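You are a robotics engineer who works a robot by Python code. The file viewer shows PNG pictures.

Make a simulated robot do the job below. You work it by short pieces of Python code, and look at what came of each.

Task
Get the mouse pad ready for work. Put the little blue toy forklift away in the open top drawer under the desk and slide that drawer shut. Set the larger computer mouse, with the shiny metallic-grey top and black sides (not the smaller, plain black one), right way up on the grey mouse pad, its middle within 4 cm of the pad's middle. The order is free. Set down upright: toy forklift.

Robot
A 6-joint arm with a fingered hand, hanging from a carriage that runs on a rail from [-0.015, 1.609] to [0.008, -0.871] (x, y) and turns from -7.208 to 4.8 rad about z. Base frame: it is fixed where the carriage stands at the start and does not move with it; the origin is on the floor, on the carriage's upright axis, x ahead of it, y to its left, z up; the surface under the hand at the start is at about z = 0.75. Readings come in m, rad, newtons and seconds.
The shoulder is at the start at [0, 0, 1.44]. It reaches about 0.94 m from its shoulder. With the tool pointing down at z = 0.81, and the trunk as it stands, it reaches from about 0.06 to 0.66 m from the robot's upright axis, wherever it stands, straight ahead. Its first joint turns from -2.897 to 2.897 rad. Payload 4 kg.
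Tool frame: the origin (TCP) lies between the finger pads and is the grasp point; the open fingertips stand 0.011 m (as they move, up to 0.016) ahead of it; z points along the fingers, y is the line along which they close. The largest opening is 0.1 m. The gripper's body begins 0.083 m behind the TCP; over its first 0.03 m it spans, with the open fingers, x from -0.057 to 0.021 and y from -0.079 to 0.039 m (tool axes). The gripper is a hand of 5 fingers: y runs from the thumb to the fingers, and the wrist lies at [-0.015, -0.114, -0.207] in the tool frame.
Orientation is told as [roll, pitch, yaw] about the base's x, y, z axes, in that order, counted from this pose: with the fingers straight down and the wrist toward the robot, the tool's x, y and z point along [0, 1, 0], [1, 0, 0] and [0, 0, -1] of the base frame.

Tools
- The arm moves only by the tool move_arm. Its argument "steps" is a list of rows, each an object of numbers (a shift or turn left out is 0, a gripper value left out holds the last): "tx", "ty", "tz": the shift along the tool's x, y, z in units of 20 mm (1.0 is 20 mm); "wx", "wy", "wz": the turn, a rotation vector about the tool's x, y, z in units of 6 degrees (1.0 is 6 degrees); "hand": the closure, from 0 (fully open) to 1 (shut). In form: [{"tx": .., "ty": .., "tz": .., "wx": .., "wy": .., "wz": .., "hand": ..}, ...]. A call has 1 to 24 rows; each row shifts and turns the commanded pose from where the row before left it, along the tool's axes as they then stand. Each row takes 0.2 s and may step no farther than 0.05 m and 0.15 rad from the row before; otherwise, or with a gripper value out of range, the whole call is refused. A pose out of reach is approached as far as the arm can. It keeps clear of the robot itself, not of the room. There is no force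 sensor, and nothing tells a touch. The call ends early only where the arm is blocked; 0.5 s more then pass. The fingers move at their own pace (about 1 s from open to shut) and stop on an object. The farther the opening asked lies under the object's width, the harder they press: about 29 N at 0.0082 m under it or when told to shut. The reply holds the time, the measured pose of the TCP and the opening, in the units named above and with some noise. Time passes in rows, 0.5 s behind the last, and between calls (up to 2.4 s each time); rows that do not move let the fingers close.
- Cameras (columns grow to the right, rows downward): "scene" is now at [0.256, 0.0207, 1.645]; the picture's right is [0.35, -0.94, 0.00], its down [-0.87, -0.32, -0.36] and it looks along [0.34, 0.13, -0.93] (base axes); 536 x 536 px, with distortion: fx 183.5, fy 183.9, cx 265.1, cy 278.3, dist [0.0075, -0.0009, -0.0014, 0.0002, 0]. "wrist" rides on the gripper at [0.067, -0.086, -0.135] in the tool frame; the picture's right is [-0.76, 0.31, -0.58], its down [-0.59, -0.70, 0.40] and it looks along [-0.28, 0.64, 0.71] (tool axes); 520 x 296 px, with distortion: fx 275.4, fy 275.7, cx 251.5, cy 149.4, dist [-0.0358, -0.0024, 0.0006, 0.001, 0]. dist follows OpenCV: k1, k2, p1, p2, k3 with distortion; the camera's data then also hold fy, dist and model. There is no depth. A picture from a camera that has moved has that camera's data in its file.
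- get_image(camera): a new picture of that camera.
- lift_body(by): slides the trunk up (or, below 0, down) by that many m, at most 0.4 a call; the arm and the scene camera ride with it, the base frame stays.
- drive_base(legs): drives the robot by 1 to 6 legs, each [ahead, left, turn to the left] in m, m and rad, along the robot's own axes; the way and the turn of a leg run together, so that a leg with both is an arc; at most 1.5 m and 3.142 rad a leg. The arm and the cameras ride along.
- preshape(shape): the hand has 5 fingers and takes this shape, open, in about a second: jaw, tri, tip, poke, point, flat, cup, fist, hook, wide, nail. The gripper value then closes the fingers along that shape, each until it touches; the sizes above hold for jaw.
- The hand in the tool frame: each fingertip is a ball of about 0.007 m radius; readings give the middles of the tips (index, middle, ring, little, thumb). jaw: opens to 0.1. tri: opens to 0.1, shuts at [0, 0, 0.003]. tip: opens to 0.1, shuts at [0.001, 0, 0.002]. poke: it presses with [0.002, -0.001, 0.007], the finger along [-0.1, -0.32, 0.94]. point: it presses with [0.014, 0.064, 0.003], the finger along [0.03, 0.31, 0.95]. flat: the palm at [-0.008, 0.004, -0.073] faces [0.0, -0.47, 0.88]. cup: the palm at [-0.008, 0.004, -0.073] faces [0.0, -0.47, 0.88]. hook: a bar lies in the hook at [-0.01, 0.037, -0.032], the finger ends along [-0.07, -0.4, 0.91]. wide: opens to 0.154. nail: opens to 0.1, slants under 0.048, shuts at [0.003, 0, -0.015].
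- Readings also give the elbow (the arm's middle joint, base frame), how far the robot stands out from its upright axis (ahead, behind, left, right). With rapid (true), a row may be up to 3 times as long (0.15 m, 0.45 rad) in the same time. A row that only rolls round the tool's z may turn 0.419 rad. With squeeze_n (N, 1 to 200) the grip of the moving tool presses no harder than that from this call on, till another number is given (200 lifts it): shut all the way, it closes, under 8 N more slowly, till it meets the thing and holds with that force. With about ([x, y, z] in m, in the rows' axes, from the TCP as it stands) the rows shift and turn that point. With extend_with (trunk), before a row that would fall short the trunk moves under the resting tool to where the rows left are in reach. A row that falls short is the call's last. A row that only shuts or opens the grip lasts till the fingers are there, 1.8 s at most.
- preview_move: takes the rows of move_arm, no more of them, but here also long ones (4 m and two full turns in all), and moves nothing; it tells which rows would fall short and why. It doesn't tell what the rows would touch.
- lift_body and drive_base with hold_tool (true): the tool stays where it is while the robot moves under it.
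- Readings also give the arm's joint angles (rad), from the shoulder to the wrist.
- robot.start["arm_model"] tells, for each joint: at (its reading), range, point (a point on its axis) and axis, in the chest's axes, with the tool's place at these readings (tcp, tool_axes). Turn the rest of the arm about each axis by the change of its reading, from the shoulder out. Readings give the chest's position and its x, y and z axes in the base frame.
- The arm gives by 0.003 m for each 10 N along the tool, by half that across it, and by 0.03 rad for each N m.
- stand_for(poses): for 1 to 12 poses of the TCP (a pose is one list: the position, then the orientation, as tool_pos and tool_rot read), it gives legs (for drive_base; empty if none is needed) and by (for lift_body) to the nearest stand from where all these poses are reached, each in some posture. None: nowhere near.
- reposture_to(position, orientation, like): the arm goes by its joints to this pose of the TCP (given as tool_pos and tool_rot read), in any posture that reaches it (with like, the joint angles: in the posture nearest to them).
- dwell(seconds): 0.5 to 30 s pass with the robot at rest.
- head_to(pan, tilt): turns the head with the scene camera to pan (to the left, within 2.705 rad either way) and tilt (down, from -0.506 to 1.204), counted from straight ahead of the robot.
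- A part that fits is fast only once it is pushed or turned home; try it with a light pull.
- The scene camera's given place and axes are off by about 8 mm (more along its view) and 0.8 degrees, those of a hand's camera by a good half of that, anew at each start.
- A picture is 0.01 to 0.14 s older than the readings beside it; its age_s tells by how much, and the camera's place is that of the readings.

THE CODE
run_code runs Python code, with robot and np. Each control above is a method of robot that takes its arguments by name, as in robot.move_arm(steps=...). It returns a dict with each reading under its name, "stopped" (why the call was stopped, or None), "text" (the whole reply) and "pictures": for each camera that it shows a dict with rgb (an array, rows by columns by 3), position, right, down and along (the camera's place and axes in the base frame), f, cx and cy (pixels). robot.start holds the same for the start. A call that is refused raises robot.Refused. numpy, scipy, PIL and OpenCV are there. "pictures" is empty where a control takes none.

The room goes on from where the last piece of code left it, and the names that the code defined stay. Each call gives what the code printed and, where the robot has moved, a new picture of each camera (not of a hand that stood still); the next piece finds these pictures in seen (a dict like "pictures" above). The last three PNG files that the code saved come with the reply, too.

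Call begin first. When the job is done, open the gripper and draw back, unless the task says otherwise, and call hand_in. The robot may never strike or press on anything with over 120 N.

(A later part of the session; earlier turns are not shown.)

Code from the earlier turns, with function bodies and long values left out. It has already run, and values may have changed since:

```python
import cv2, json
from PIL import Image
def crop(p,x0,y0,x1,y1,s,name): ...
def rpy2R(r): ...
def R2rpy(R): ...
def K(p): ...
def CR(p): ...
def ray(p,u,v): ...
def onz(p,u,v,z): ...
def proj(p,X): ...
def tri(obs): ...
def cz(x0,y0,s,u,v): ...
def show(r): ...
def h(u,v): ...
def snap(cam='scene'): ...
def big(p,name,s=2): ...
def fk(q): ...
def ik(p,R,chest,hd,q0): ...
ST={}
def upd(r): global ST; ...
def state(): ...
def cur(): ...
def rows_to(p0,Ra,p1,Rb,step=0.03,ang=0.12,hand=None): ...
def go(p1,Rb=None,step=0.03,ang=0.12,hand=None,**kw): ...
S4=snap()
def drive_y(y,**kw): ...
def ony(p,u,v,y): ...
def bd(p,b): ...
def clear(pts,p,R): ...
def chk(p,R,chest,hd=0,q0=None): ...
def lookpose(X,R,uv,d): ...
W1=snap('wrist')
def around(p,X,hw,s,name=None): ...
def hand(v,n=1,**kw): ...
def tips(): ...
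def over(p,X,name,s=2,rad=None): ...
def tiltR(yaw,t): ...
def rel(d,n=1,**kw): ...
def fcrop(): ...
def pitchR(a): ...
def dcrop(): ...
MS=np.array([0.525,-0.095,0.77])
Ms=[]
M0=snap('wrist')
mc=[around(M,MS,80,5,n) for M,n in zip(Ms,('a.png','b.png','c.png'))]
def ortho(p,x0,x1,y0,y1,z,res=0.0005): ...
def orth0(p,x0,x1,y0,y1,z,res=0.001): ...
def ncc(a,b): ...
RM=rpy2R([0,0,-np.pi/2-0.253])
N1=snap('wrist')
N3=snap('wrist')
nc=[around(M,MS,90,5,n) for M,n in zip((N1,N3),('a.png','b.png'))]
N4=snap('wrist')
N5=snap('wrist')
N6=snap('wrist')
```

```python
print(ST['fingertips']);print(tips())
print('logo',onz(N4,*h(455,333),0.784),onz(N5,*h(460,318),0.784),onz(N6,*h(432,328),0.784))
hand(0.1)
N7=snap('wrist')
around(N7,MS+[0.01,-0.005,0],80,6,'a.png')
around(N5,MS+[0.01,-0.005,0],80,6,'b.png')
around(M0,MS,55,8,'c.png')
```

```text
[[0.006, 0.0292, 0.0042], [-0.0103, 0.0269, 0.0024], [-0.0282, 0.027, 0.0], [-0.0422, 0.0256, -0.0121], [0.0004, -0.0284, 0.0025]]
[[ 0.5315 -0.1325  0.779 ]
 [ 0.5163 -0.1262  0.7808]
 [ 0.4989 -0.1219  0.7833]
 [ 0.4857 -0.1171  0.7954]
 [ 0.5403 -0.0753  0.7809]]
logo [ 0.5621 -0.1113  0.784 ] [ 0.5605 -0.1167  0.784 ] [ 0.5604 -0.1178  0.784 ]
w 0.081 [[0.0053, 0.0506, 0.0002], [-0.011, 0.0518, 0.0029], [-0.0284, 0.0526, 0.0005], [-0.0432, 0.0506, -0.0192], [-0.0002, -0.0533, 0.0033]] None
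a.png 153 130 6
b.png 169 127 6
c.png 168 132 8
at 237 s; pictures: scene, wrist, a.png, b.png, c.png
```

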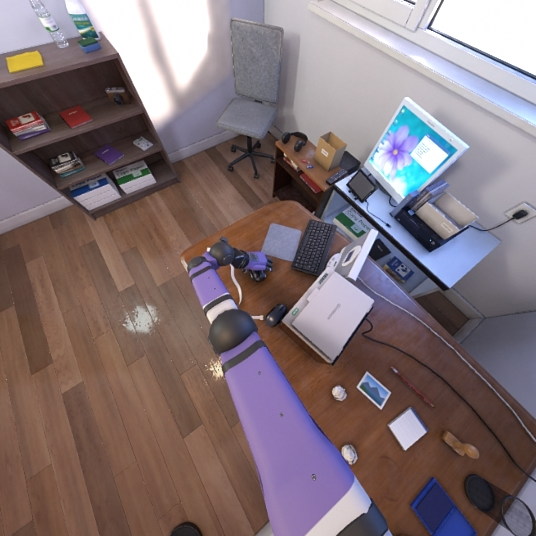

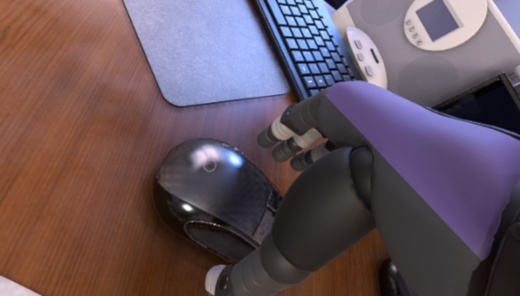

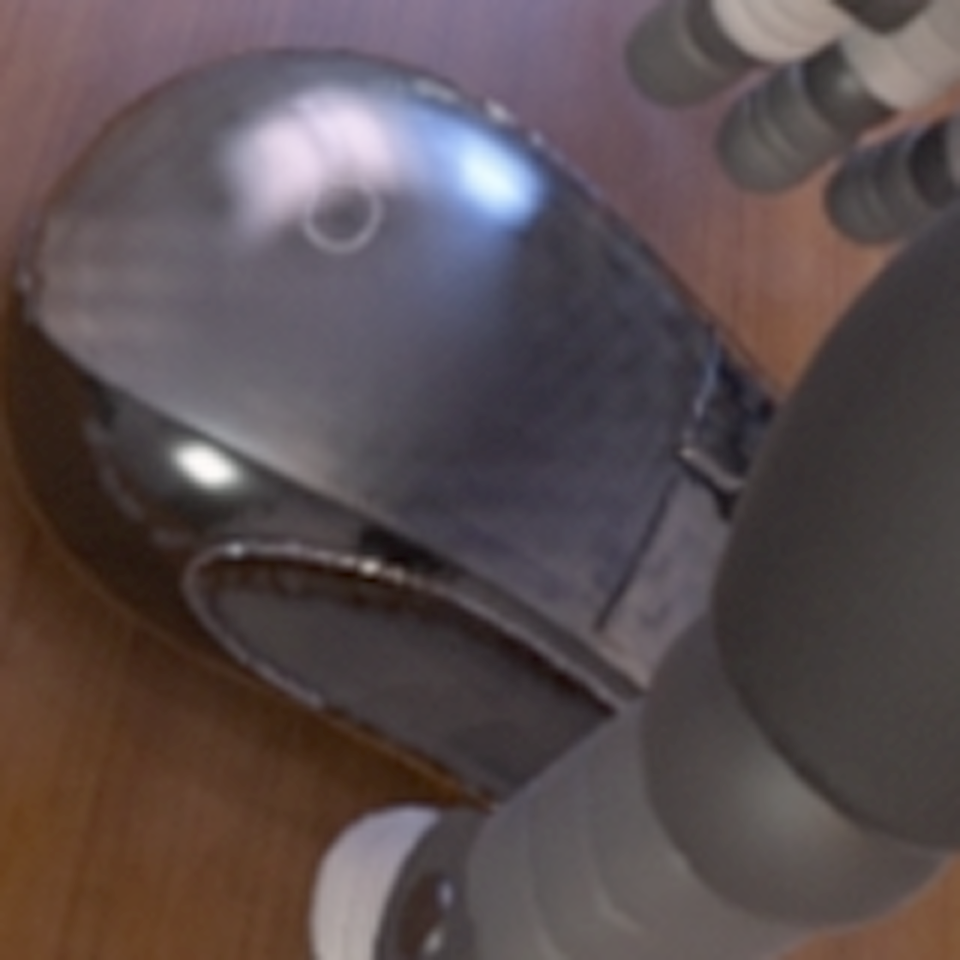

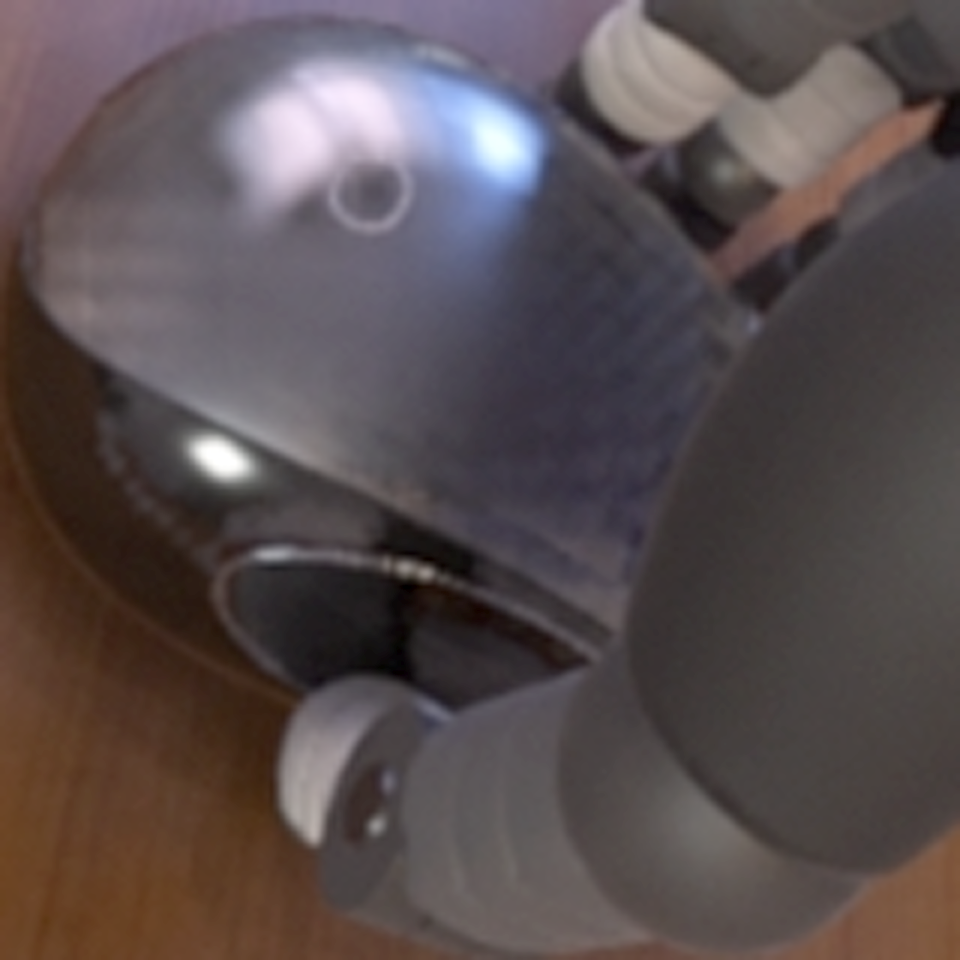

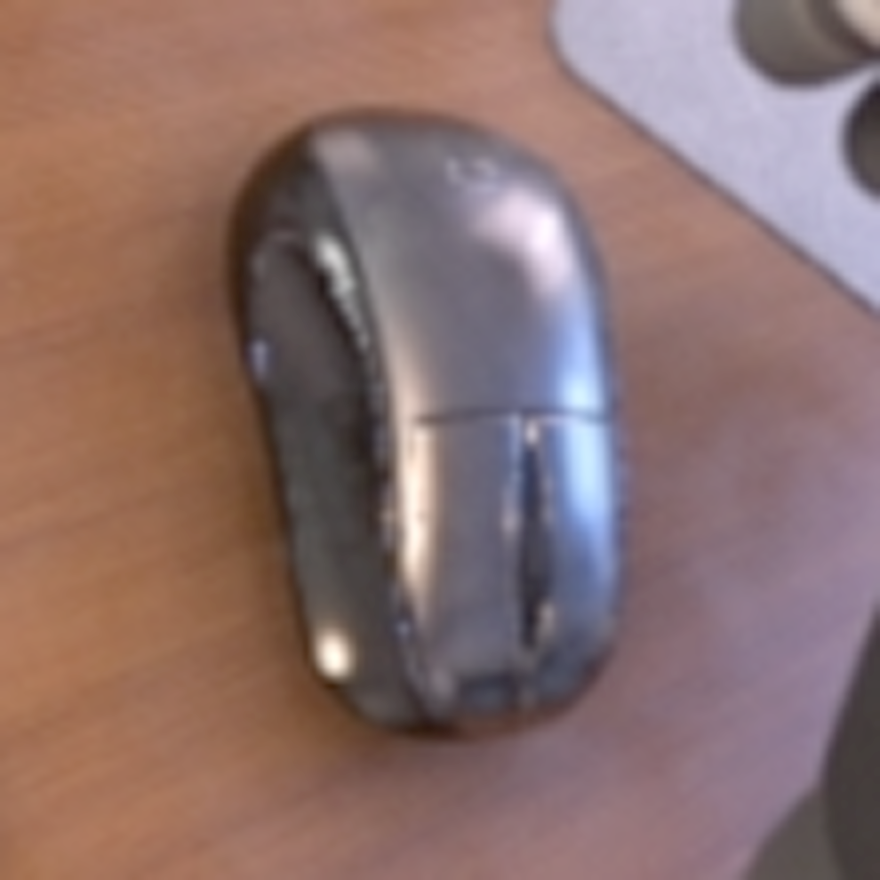

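```python
lg=onz(N7,*cz(153,130,6,343,215),0.783);T=onz(N7,*cz(153,130,6,682,455),0.785);print(lg,T,np.arctan2(*(lg-T)[[1,0]]))
ax=(lg-T)*[1,1,0];ax/=np.linalg.norm(ax);am=np.arctan2(ax[1],ax[0])
RM=rpy2R([0,0,-np.pi/2+am]);g=T+0.014*ax;print(g)
go([g[0],g[1],0.775],RM,step=0.006)
hand(0.25)
go([g[0],g[1],0.765],RM,step=0.005);print(tips())
for i in range(2):
    rel([0,0,-0.0025]);print(ST['fingertips'],ST['joint angles'])
N8=snap('wrist');over(N8,tips(),'a.png',2)
```

```text
[ 0.5634 -0.1161  0.783 ] [ 0.5207 -0.1041  0.785 ] -0.2732781652658418
[ 0.5341 -0.1079  0.785 ]
at [ 0.5325 -0.1082  0.7768] err [-0.0016 -0.0003  0.0018] rot err [-0.0039  0.0011 -0.0019] w 0.081 q [0.037, 0.913, 0.0, 0.3, 1.333, -0.923, 0.593] elbow [0.3185, 0.0939, 1.1137]
w 0.0717 [[0.0061, 0.0445, 0.0028], [-0.0112, 0.0459, 0.0031], [-0.0284, 0.0454, 0.0014], [-0.0418, 0.0456, -0.0158], [-0.0004, -0.0463, 0.0025]] None
at [ 0.5345 -0.1087  0.7661] err [ 0.0004 -0.0008  0.0011] rot err [-0.0033  0.003  -0.0009] w 0.0719 q [0.042, 0.941, 0.0, 0.199, 1.237, -0.901, 0.709] elbow [0.3222, 0.0893, 1.1199]
[[ 0.5283 -0.1532  0.7635]
 [ 0.5113 -0.1499  0.7632]
 [ 0.4949 -0.1447  0.7649]
 [ 0.4809 -0.1397  0.7827]
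 [ 0.5466 -0.064   0.7634]]
[0.5334, -0.1111, 0.7625] [-0.002, -0.004, -1.846] 0.0719 None
[[0.0061, 0.0445, 0.0028], [-0.0112, 0.0459, 0.0031], [-0.0284, 0.0454, 0.0014], [-0.0432, 0.0444, -0.0163], [-0.0004, -0.0463, 0.0025]] [0.044, 0.942, 0.0, 0.182, 1.218, -0.895, 0.73]
[0.5352, -0.1093, 0.7602] [-0.001, 0.0, -1.845] 0.0718 None
[[0.0061, 0.0445, 0.0028], [-0.0112, 0.0459, 0.0031], [-0.0284, 0.0454, 0.0014], [-0.0432, 0.0444, -0.0163], [-0.0003, -0.0457, 0.0037]] [0.045, 0.949, 0.0, 0.166, 1.201, -0.894, 0.745]
at 244 s; pictures: scene, wrist, a.png
```

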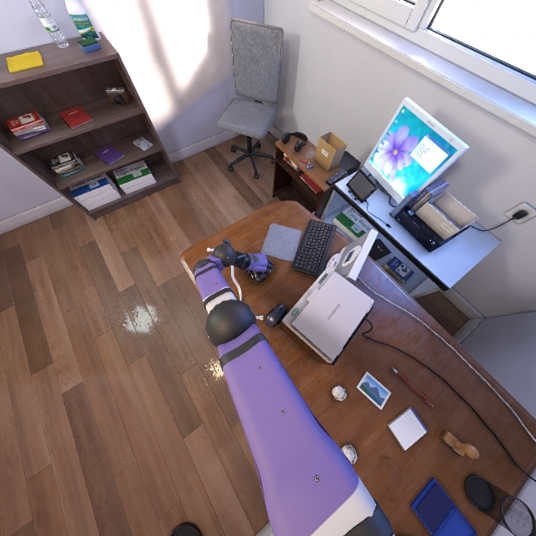

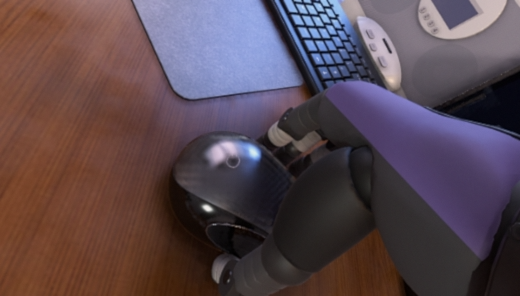

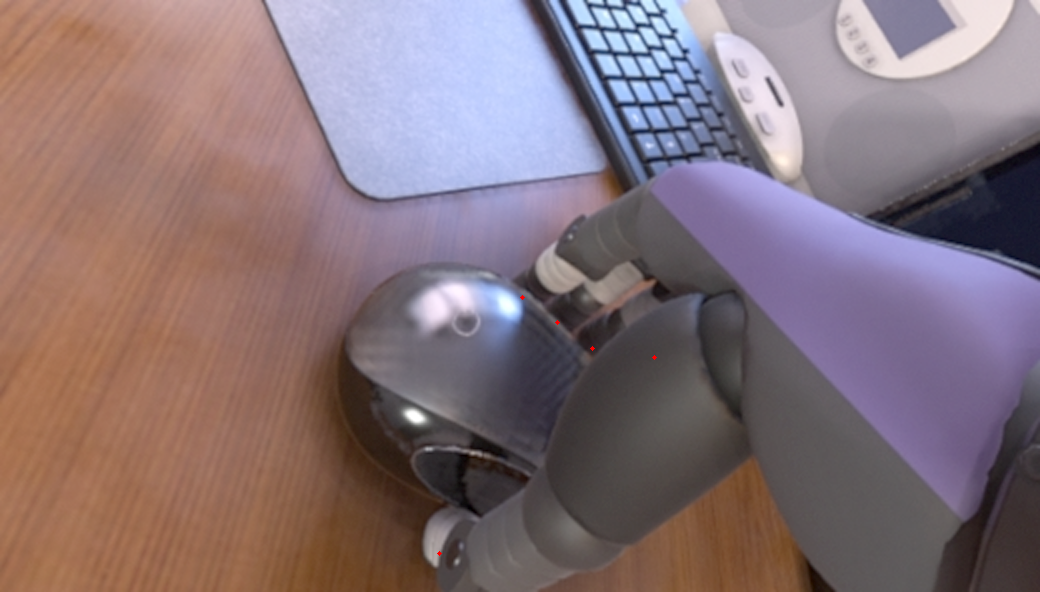

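```python
ims=[]
def mcrop():
    w=snap('wrist');im=cv2.resize(w['rgb'][100:296,140:340],None,fx=2.5,fy=2.5,interpolation=cv2.INTER_CUBIC)
    im=(255*(im/255.)**0.7).astype(np.uint8);cv2.putText(im,str(ST['tool_pos'][2]),(5,20),0,0.7,(255,0,0),2);ims.append(im);return w
hand(0.34,squeeze_n=25);hand(1.0,squeeze_n=25)
upd(robot.dwell(seconds=1));print(ST['tool_pos'],ST['gripper_width'],ST['fingertips']);GZ=ST['tool_pos'][2]
N9=mcrop()
for i in range(3):
    rel([0,0,0.004],n=2);print(ST['fingertips']);N10=mcrop()
    if ST['gripper_width']<0.048: break
while len(ims)<4: ims.append(ims[-1]*0)
Image.fromarray(np.vstack([np.hstack(ims[:2]),np.hstack(ims[2:])])).save('a.png')
```

```text
w 0.0605 [[0.0062, 0.0365, 0.0037], [-0.0115, 0.0371, 0.0037], [-0.0283, 0.0345, 0.0006], [-0.043, 0.0347, -0.0127], [-0.0008, -0.0402, 0.0035]] None
w 0.0555 [[0.0064, 0.0358, 0.004], [-0.0107, 0.036, 0.0037], [-0.0275, 0.0348, 0.0002], [-0.0429, 0.0312, -0.012], [-0.0018, -0.0384, 0.005]] None
[0.537, -0.1083, 0.7619] 0.0548 [[0.0058, 0.0378, 0.0041], [-0.0107, 0.036, 0.0037], [-0.0275, 0.0348, 0.0002], [-0.0429, 0.0312, -0.012], [-0.0018, -0.0384, 0.005]]
[0.5345, -0.1079, 0.7639] [-0.003, -0.002, -1.843] 0.0545 None
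[[0.0058, 0.0378, 0.0041], [-0.0107, 0.036, 0.0037], [-0.0275, 0.0348, 0.0002], [-0.0429, 0.0312, -0.012], [-0.0001, -0.0391, 0.0043]]
[0.5345, -0.1089, 0.7673] [-0.003, -0.002, -1.843] 0.0545 None
[[0.0058, 0.0378, 0.0041], [-0.0107, 0.036, 0.0037], [-0.0275, 0.0348, 0.0002], [-0.0429, 0.0312, -0.012], [-0.0019, -0.0376, 0.0043]]
[0.5334, -0.108, 0.773] [-0.001, -0.001, -1.845] 0.0545 None
[[0.0058, 0.0378, 0.0041], [-0.0107, 0.036, 0.0037], [-0.0275, 0.0348, 0.0002], [-0.0429, 0.0312, -0.012], [-0.0019, -0.0376, 0.0043]]
at 250 s; pictures: scene, wrist, a.png
```

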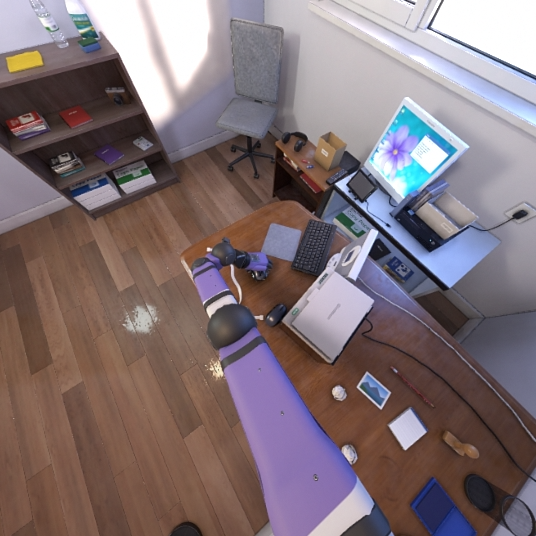

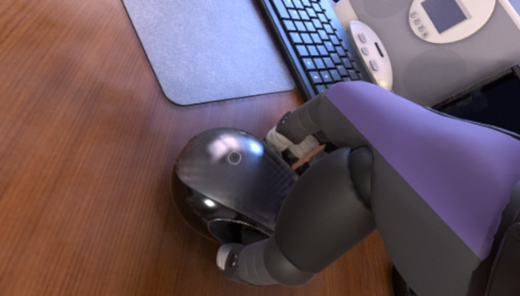

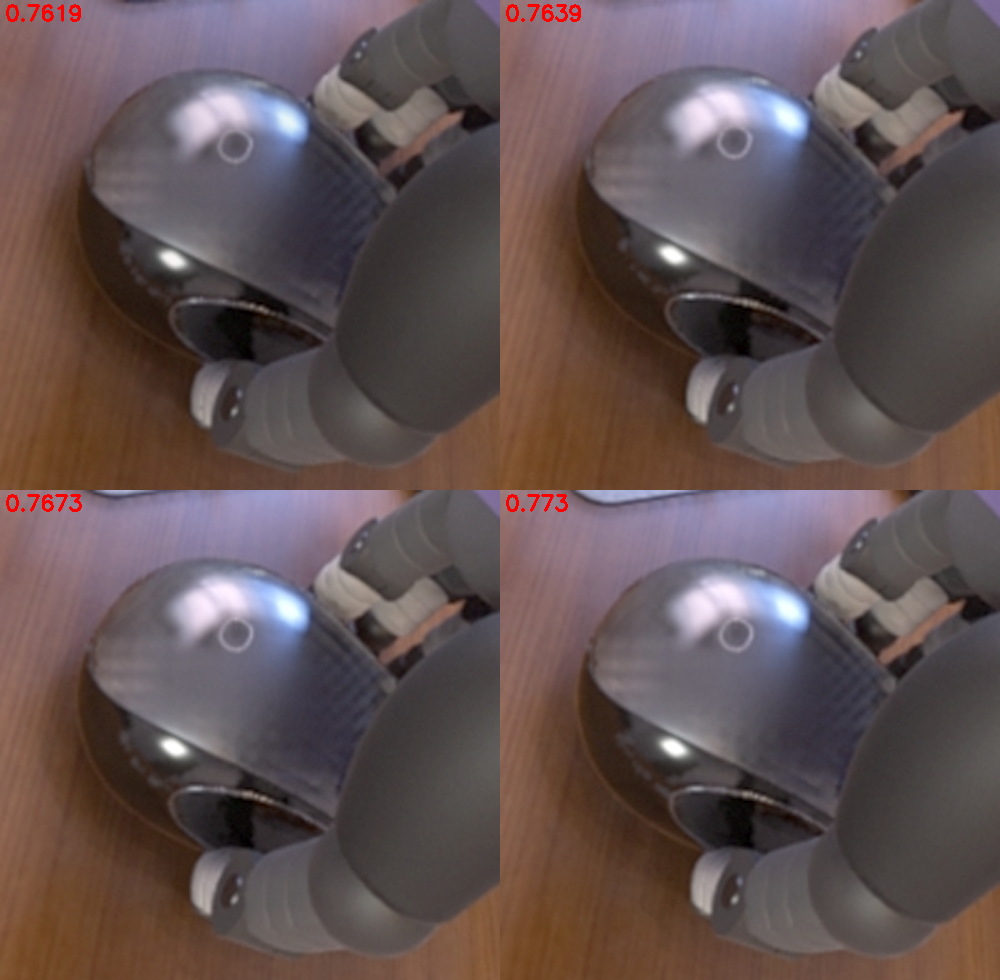

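```python
RD=rpy2R([0,0,-1.5])
for by in(0.0,-0.05):
    for z in(0.785,0.763): chk([0.592,-0.283,z],RD,[0,by,1.31],q0=[0,0.8,0,0.6,1,-0.8,0.7])
rel([0,0,0.012],n=3)
go([0.56,-0.17,0.785],RD,step=0.008,ang=0.04)
N11=snap('wrist');big(N11,'a.png')
```

```text
[ 0.592 -0.283  0.785] q [ 0.18  0.96  0.    0.25  0.95 -0.77  0.49] e 0.0 {'printer': 0.108, 'lamp': 0.183, 'desk': 0.085, 'wall': 0.48, 'mug': 0.51, 'front': 0.727, 'cab': 0.562}
[ 0.592 -0.283  0.763] q [ 0.2   1.    0.    0.11  0.84 -0.69  0.61] e 0.004 {'printer': 0.111, 'lamp': 0.176, 'desk': 0.063, 'wall': 0.48, 'mug': 0.51, 'front': 0.734, 'cab': 0.571}
[ 0.592 -0.283  0.785] q [ 0.09  0.89  0.    0.4   1.09 -0.84  0.42] e 0.0 {'printer': 0.087, 'lamp': 0.167, 'desk': 0.085, 'wall': 0.48, 'mug': 0.512, 'front': 0.726, 'cab': 0.542}
[ 0.592 -0.283  0.763] q [ 0.1   0.96  0.    0.18  0.95 -0.75  0.6 ] e 0.0 {'printer': 0.104, 'lamp': 0.167, 'desk': 0.063, 'wall': 0.48, 'mug': 0.512, 'front': 0.744, 'cab': 0.563}
[0.534, -0.1083, 0.7836] [-0.003, -0.002, -1.843] 0.0545 None
at [ 0.5593 -0.1708  0.7863] err [-0.0007 -0.0008  0.0013] rot err [-0.0015 -0.0071 -0.003 ] w 0.0546 q [0.161, 0.757, 0.0, 0.682, 1.18, -0.881, 0.211] elbow [0.2772, 0.0557, 1.0685]
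at 253 s; pictures: scene, wrist, a.png
```

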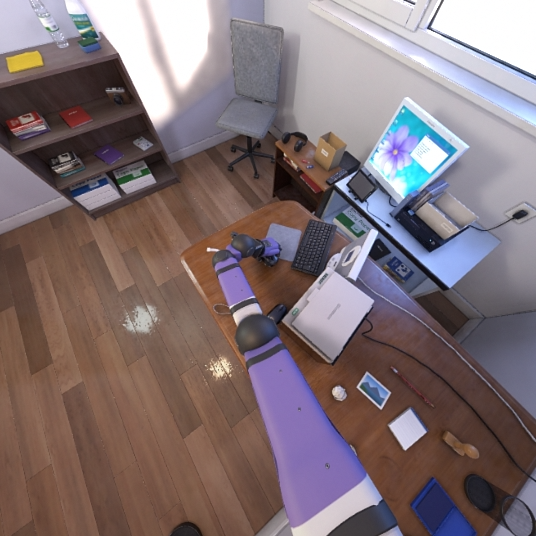

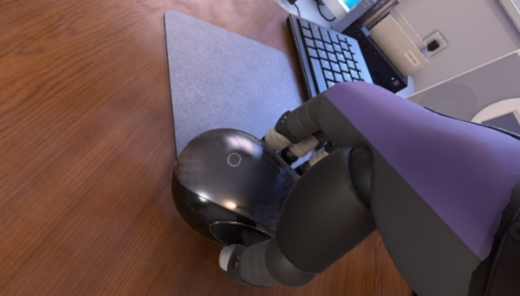

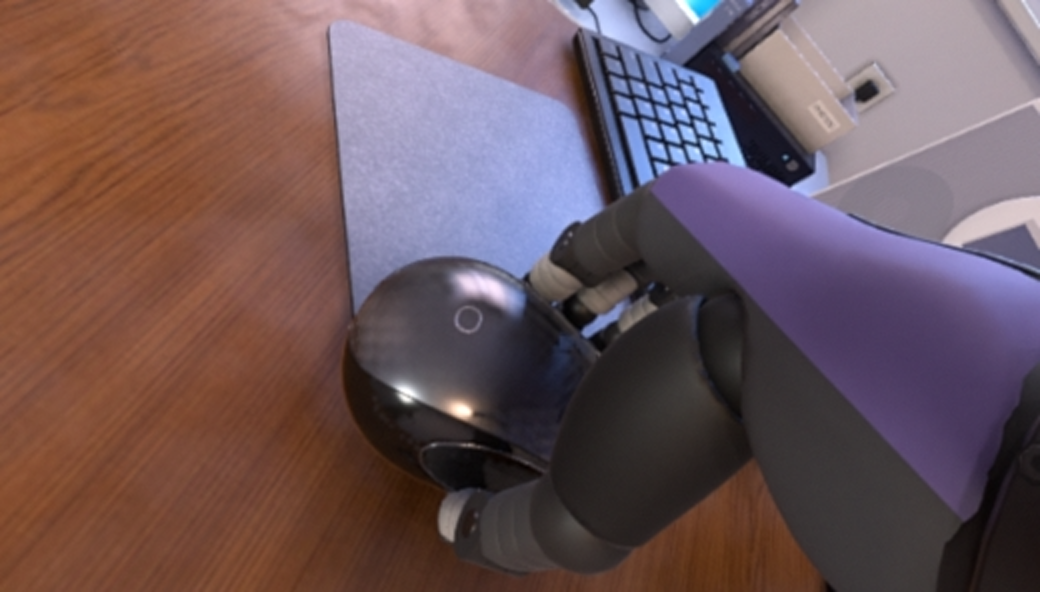

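```python
go([0.588,-0.14,0.787],RD,step=0.008)
drive_y(ST['robot x, y, heading'][1]-0.14);show(ST)
go([0.592,-0.283,0.778],RD,step=0.006)
N12=snap('wrist');big(N12,'a.png')
S14=snap();around(S14,[0.59,-0.28,0.76],60,7,'b.png')
```

```text
at [ 0.5883 -0.1395  0.7863] err [ 0.0003  0.0005 -0.0007] rot err [ 0.0021 -0.0018  0.005 ] w 0.0543 q [0.105, 0.873, 0.0, 0.452, 1.101, -0.846, 0.374] elbow [0.3084, 0.071, 1.0981]
{'stopped': None, 'time': 256.0, 'tool_pos': [0.5874, -0.2801, 0.7861], 'tool_rot': [0.001, 0.001, -1.501], 'gripper_width': 0.0543, 'joint angles': [0.105, 0.873, 0.0, 0.45, 1.101, -0.846, 0.374], 'elbow': [0.3035, -0.0717, 1.1002], 'robot x, y, heading': [-0.0018, -0.0314, 0.003], 'chest position': [-0.0016, -0.0378, 1.309]}
at [ 0.592  -0.2842  0.7775] err [ 0.     -0.0012 -0.0005] rot err [ 0.001   0.0001 -0.001 ] w 0.0543 q [0.113, 0.92, 0.0, 0.321, 1.016, -0.803, 0.478] elbow [0.3156, -0.0749, 1.114]
b.png 200 197 7
at 257 s; pictures: scene, wrist, a.png, b.png
```

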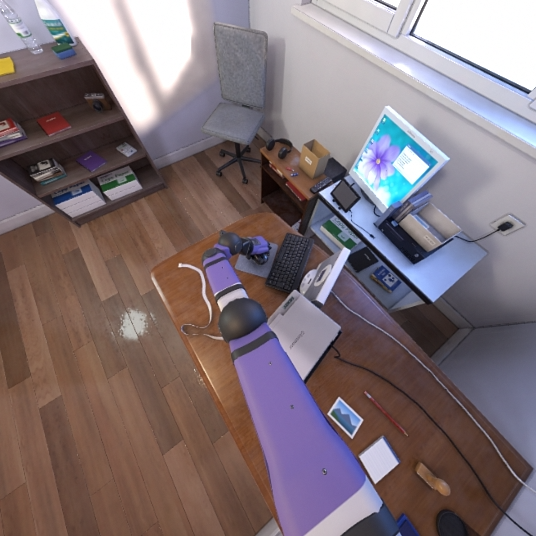

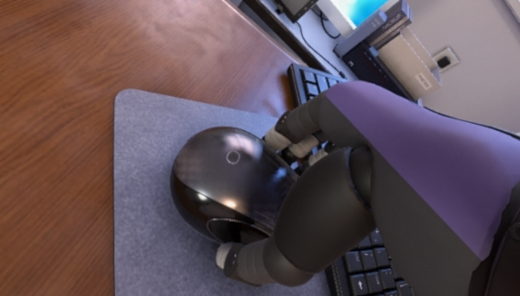

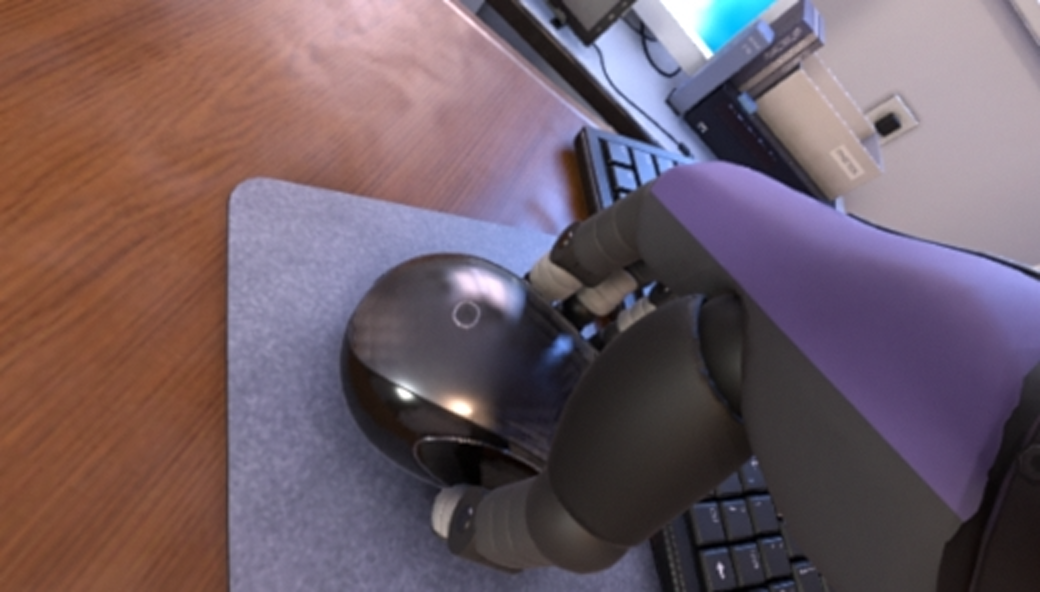

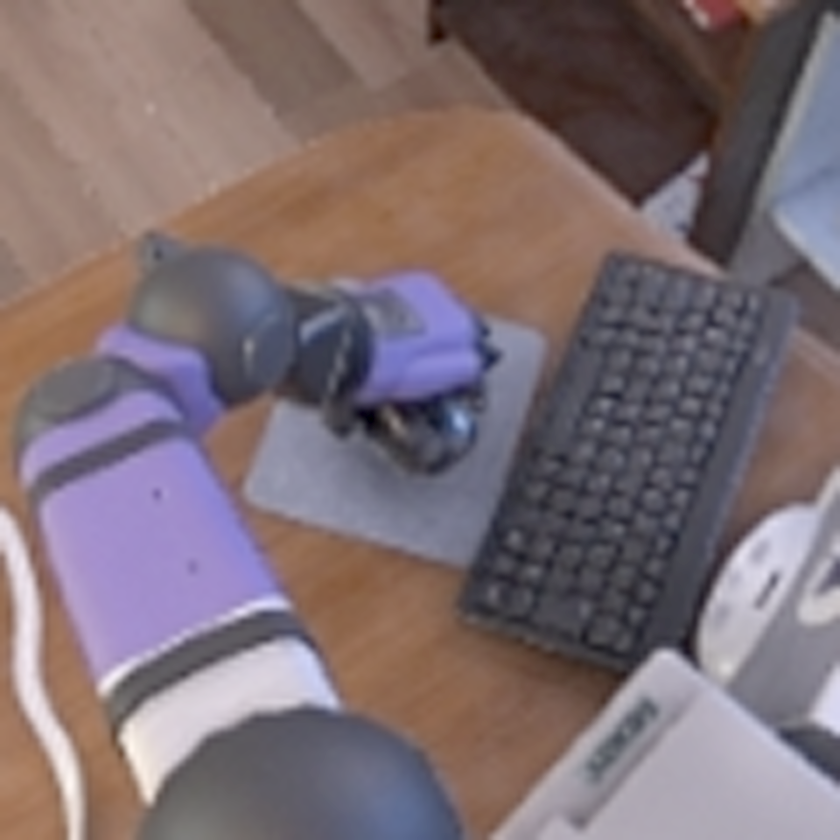

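```python
ims=[]
rel([0,0,-0.008],n=3);mcrop()
rel([0,0,-0.0045],n=2);mcrop();print(ST['joint angles'])
hand(0.42);hand(0.33);mcrop();hand(0.2);mcrop()
Image.fromarray(np.vstack([np.hstack(ims[:2]),np.hstack(ims[2:])])).save('a.png')
rel([0,0,0.045],n=6)
hand(0.0)
N13=snap('wrist');big(N13,'b.png')
```

```text
[0.5928, -0.2844, 0.7698] [0.001, 0.001, -1.501] 0.0543 None
[0.5933, -0.2837, 0.766] [0.001, 0.001, -1.501] 0.0543 None
[0.12, 0.958, 0.0, 0.197, 0.941, -0.754, 0.576]
w 0.0591 [[0.0062, 0.0377, 0.0026], [-0.0113, 0.0367, 0.0043], [-0.0281, 0.0353, 0.0008], [-0.0433, 0.034, -0.0132], [-0.0006, -0.0387, 0.0027]] None
w 0.0672 [[0.0053, 0.0413, 0.0027], [-0.011, 0.0413, 0.004], [-0.0285, 0.0398, 0.0008], [-0.0423, 0.0412, -0.0154], [-0.0001, -0.0407, 0.002]] None
w 0.0809 [[0.0059, 0.0475, 0.003], [-0.0103, 0.0457, 0.004], [-0.0281, 0.0464, 0.0011], [-0.0431, 0.0459, -0.0174], [-0.0004, -0.0479, 0.0035]] None
[0.5926, -0.2824, 0.81] [0.001, 0.001, -1.501] 0.081 None
w 0.0999 [[0.0063, 0.0551, 0.0004], [-0.0102, 0.0567, 0.0041], [-0.0274, 0.057, 0.0002], [-0.0432, 0.0529, -0.0213], [0.0003, -0.0583, 0.0035]] None
at 265 s; pictures: scene, wrist, a.png, b.png
```

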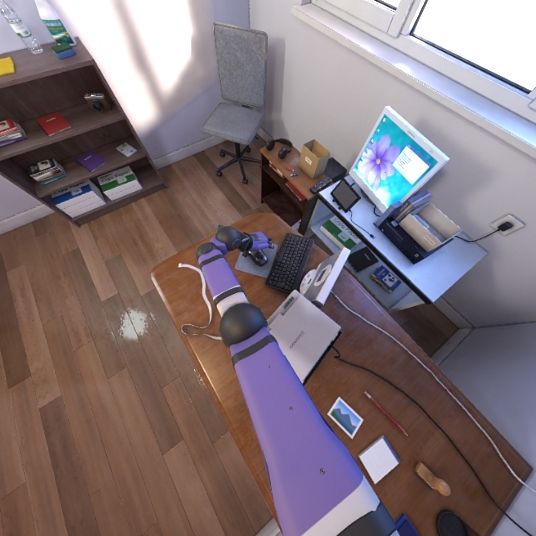

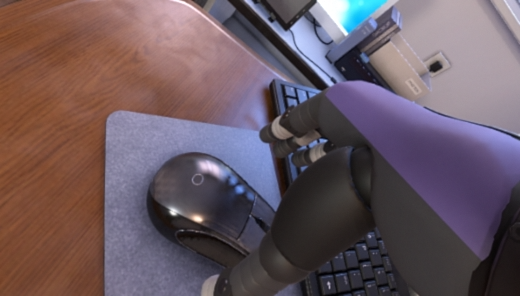

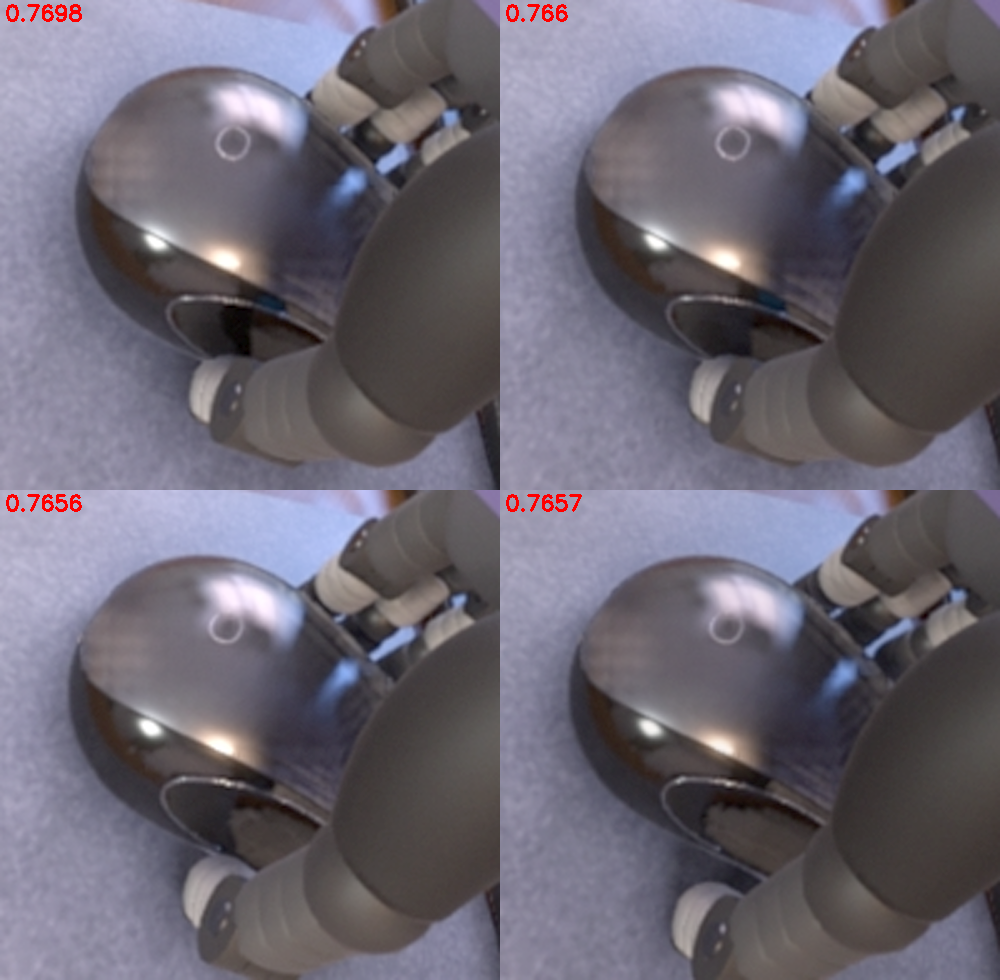

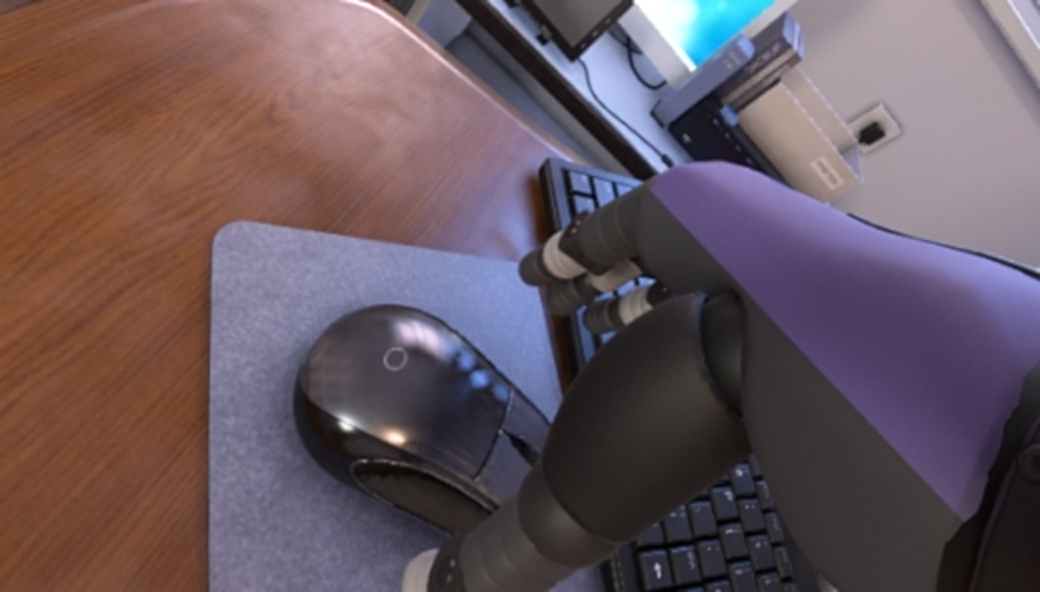

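```python
upd(robot.lift_body(by=0.18));show(ST)
go([0.52,-0.23,0.92],rpy2R([0,0,-1.0]))
N14=snap('wrist')
Image.fromarray(np.hstack([ortho(N14,0.44,0.74,-0.44,-0.12,0.7535,0.0006),ortho(W1,0.44,0.74,-0.44,-0.12,0.7535,0.0006)])).save('a.png')
print('logo',onz(N13,*h(395,358),0.787),'T',onz(N13,*h(501,428),0.789))
go([0.48,-0.05,1.0],rpy2R([0,0,-0.5]))
go([0.458,0.10,1.02],rpy2R([0,0,0]))
drive_y(0.455);upd(robot.lift_body(by=1.44-ST['chest position'][2]));upd(robot.head_to(pan=-1.5,tilt=1.2));show(ST)
S15=snap()
A=[cv2.resize(s['rgb'][150:380,130:430],None,fx=3,fy=3,interpolation=cv2.INTER_CUBIC) for s in (S4,S15)]
Image.fromarray(np.vstack(A)).save('b.png')
```

```text
{'stopped': None, 'time': 267.8, 'tool_pos': [0.5926, -0.2824, 0.9902], 'tool_rot': [0.001, 0.001, -1.501], 'gripper_width': 0.0999, 'joint angles': [0.101, 0.885, 0.0, 0.511, 1.182, -0.878, 0.274], 'elbow': [0.308, -0.0699, 1.2792], 'robot x, y, heading': [-0.0003, -0.0418, -0.002], 'chest position': [0.0005, -0.0386, 1.4883]}
at [ 0.5209 -0.2294  0.9194] err [ 0.0009  0.0006 -0.0006] rot err [-0.0032  0.005   0.002 ] w 0.0999 q [0.084, 0.339, 0.0, 1.276, 0.967, -0.951, -0.068] elbow [0.157, -0.0521, 1.1516]
logo [ 0.6244 -0.2857  0.787 ] T [ 0.5799 -0.2887  0.789 ]
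at [ 0.4771 -0.0519  1.002 ] err [-0.0029 -0.0019  0.002 ] rot err [ 0.0004 -0.0014 -0.001 ] w 0.0999 q [-0.288, 0.204, 0.0, 1.805, 1.459, -1.126, -0.77] elbow [0.1077, -0.0041, 1.1336]
at [0.4578 0.0999 1.0197] err [-0.0002 -0.0001 -0.0003] rot err [-0.001 -0.004 -0.   ] w 0.0999 q [-0.56, 0.19, 0.0, 1.885, 1.379, -1.237, -0.906] elbow [0.0914, 0.0178, 1.1296]
{'stopped': None, 'time': 278.9, 'tool_pos': [0.4545, 0.5985, 0.9705], 'tool_rot': [-0.001, -0.004, 0.0], 'gripper_width': 0.0999, 'joint angles': [-0.559, 0.188, 0.0, 1.885, 1.37, -1.237, -0.899], 'elbow': [0.0826, 0.5181, 1.0835], 'robot x, y, heading': [-0.0035, 0.4595, -0.002], 'chest position': [-0.004, 0.4584, 1.4403]}
at 279 s; pictures: scene, wrist, a.png, b.png
```

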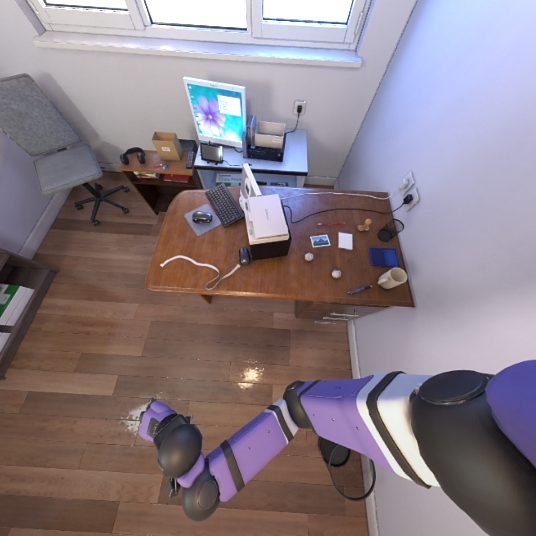

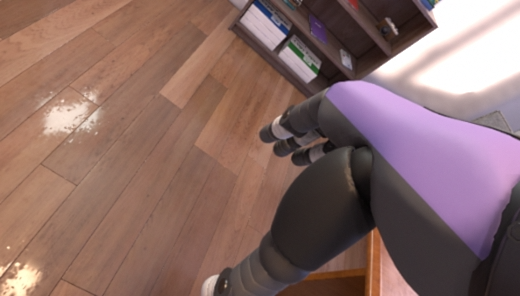

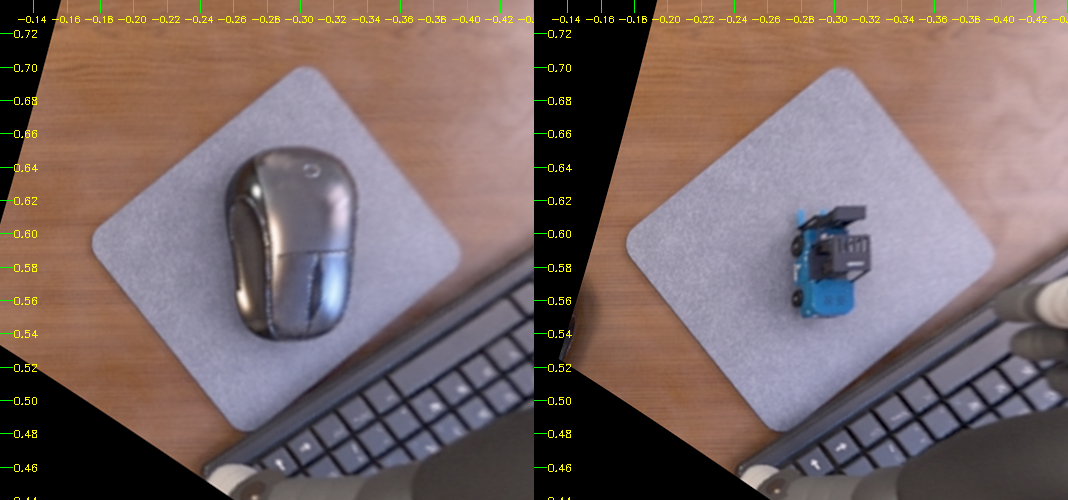

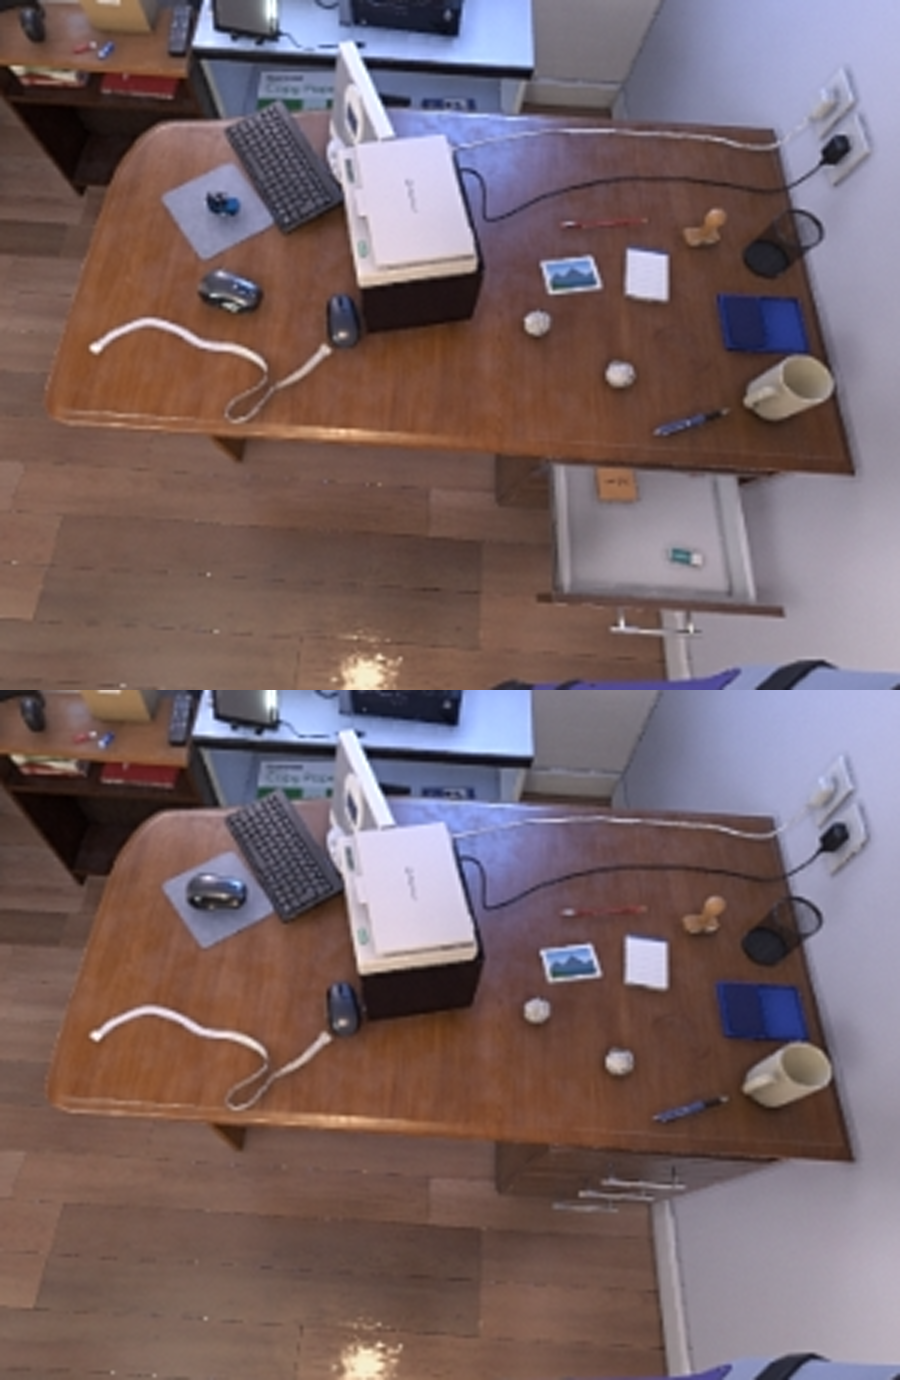

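Request:
hand_in()

```text
Handed in.
```

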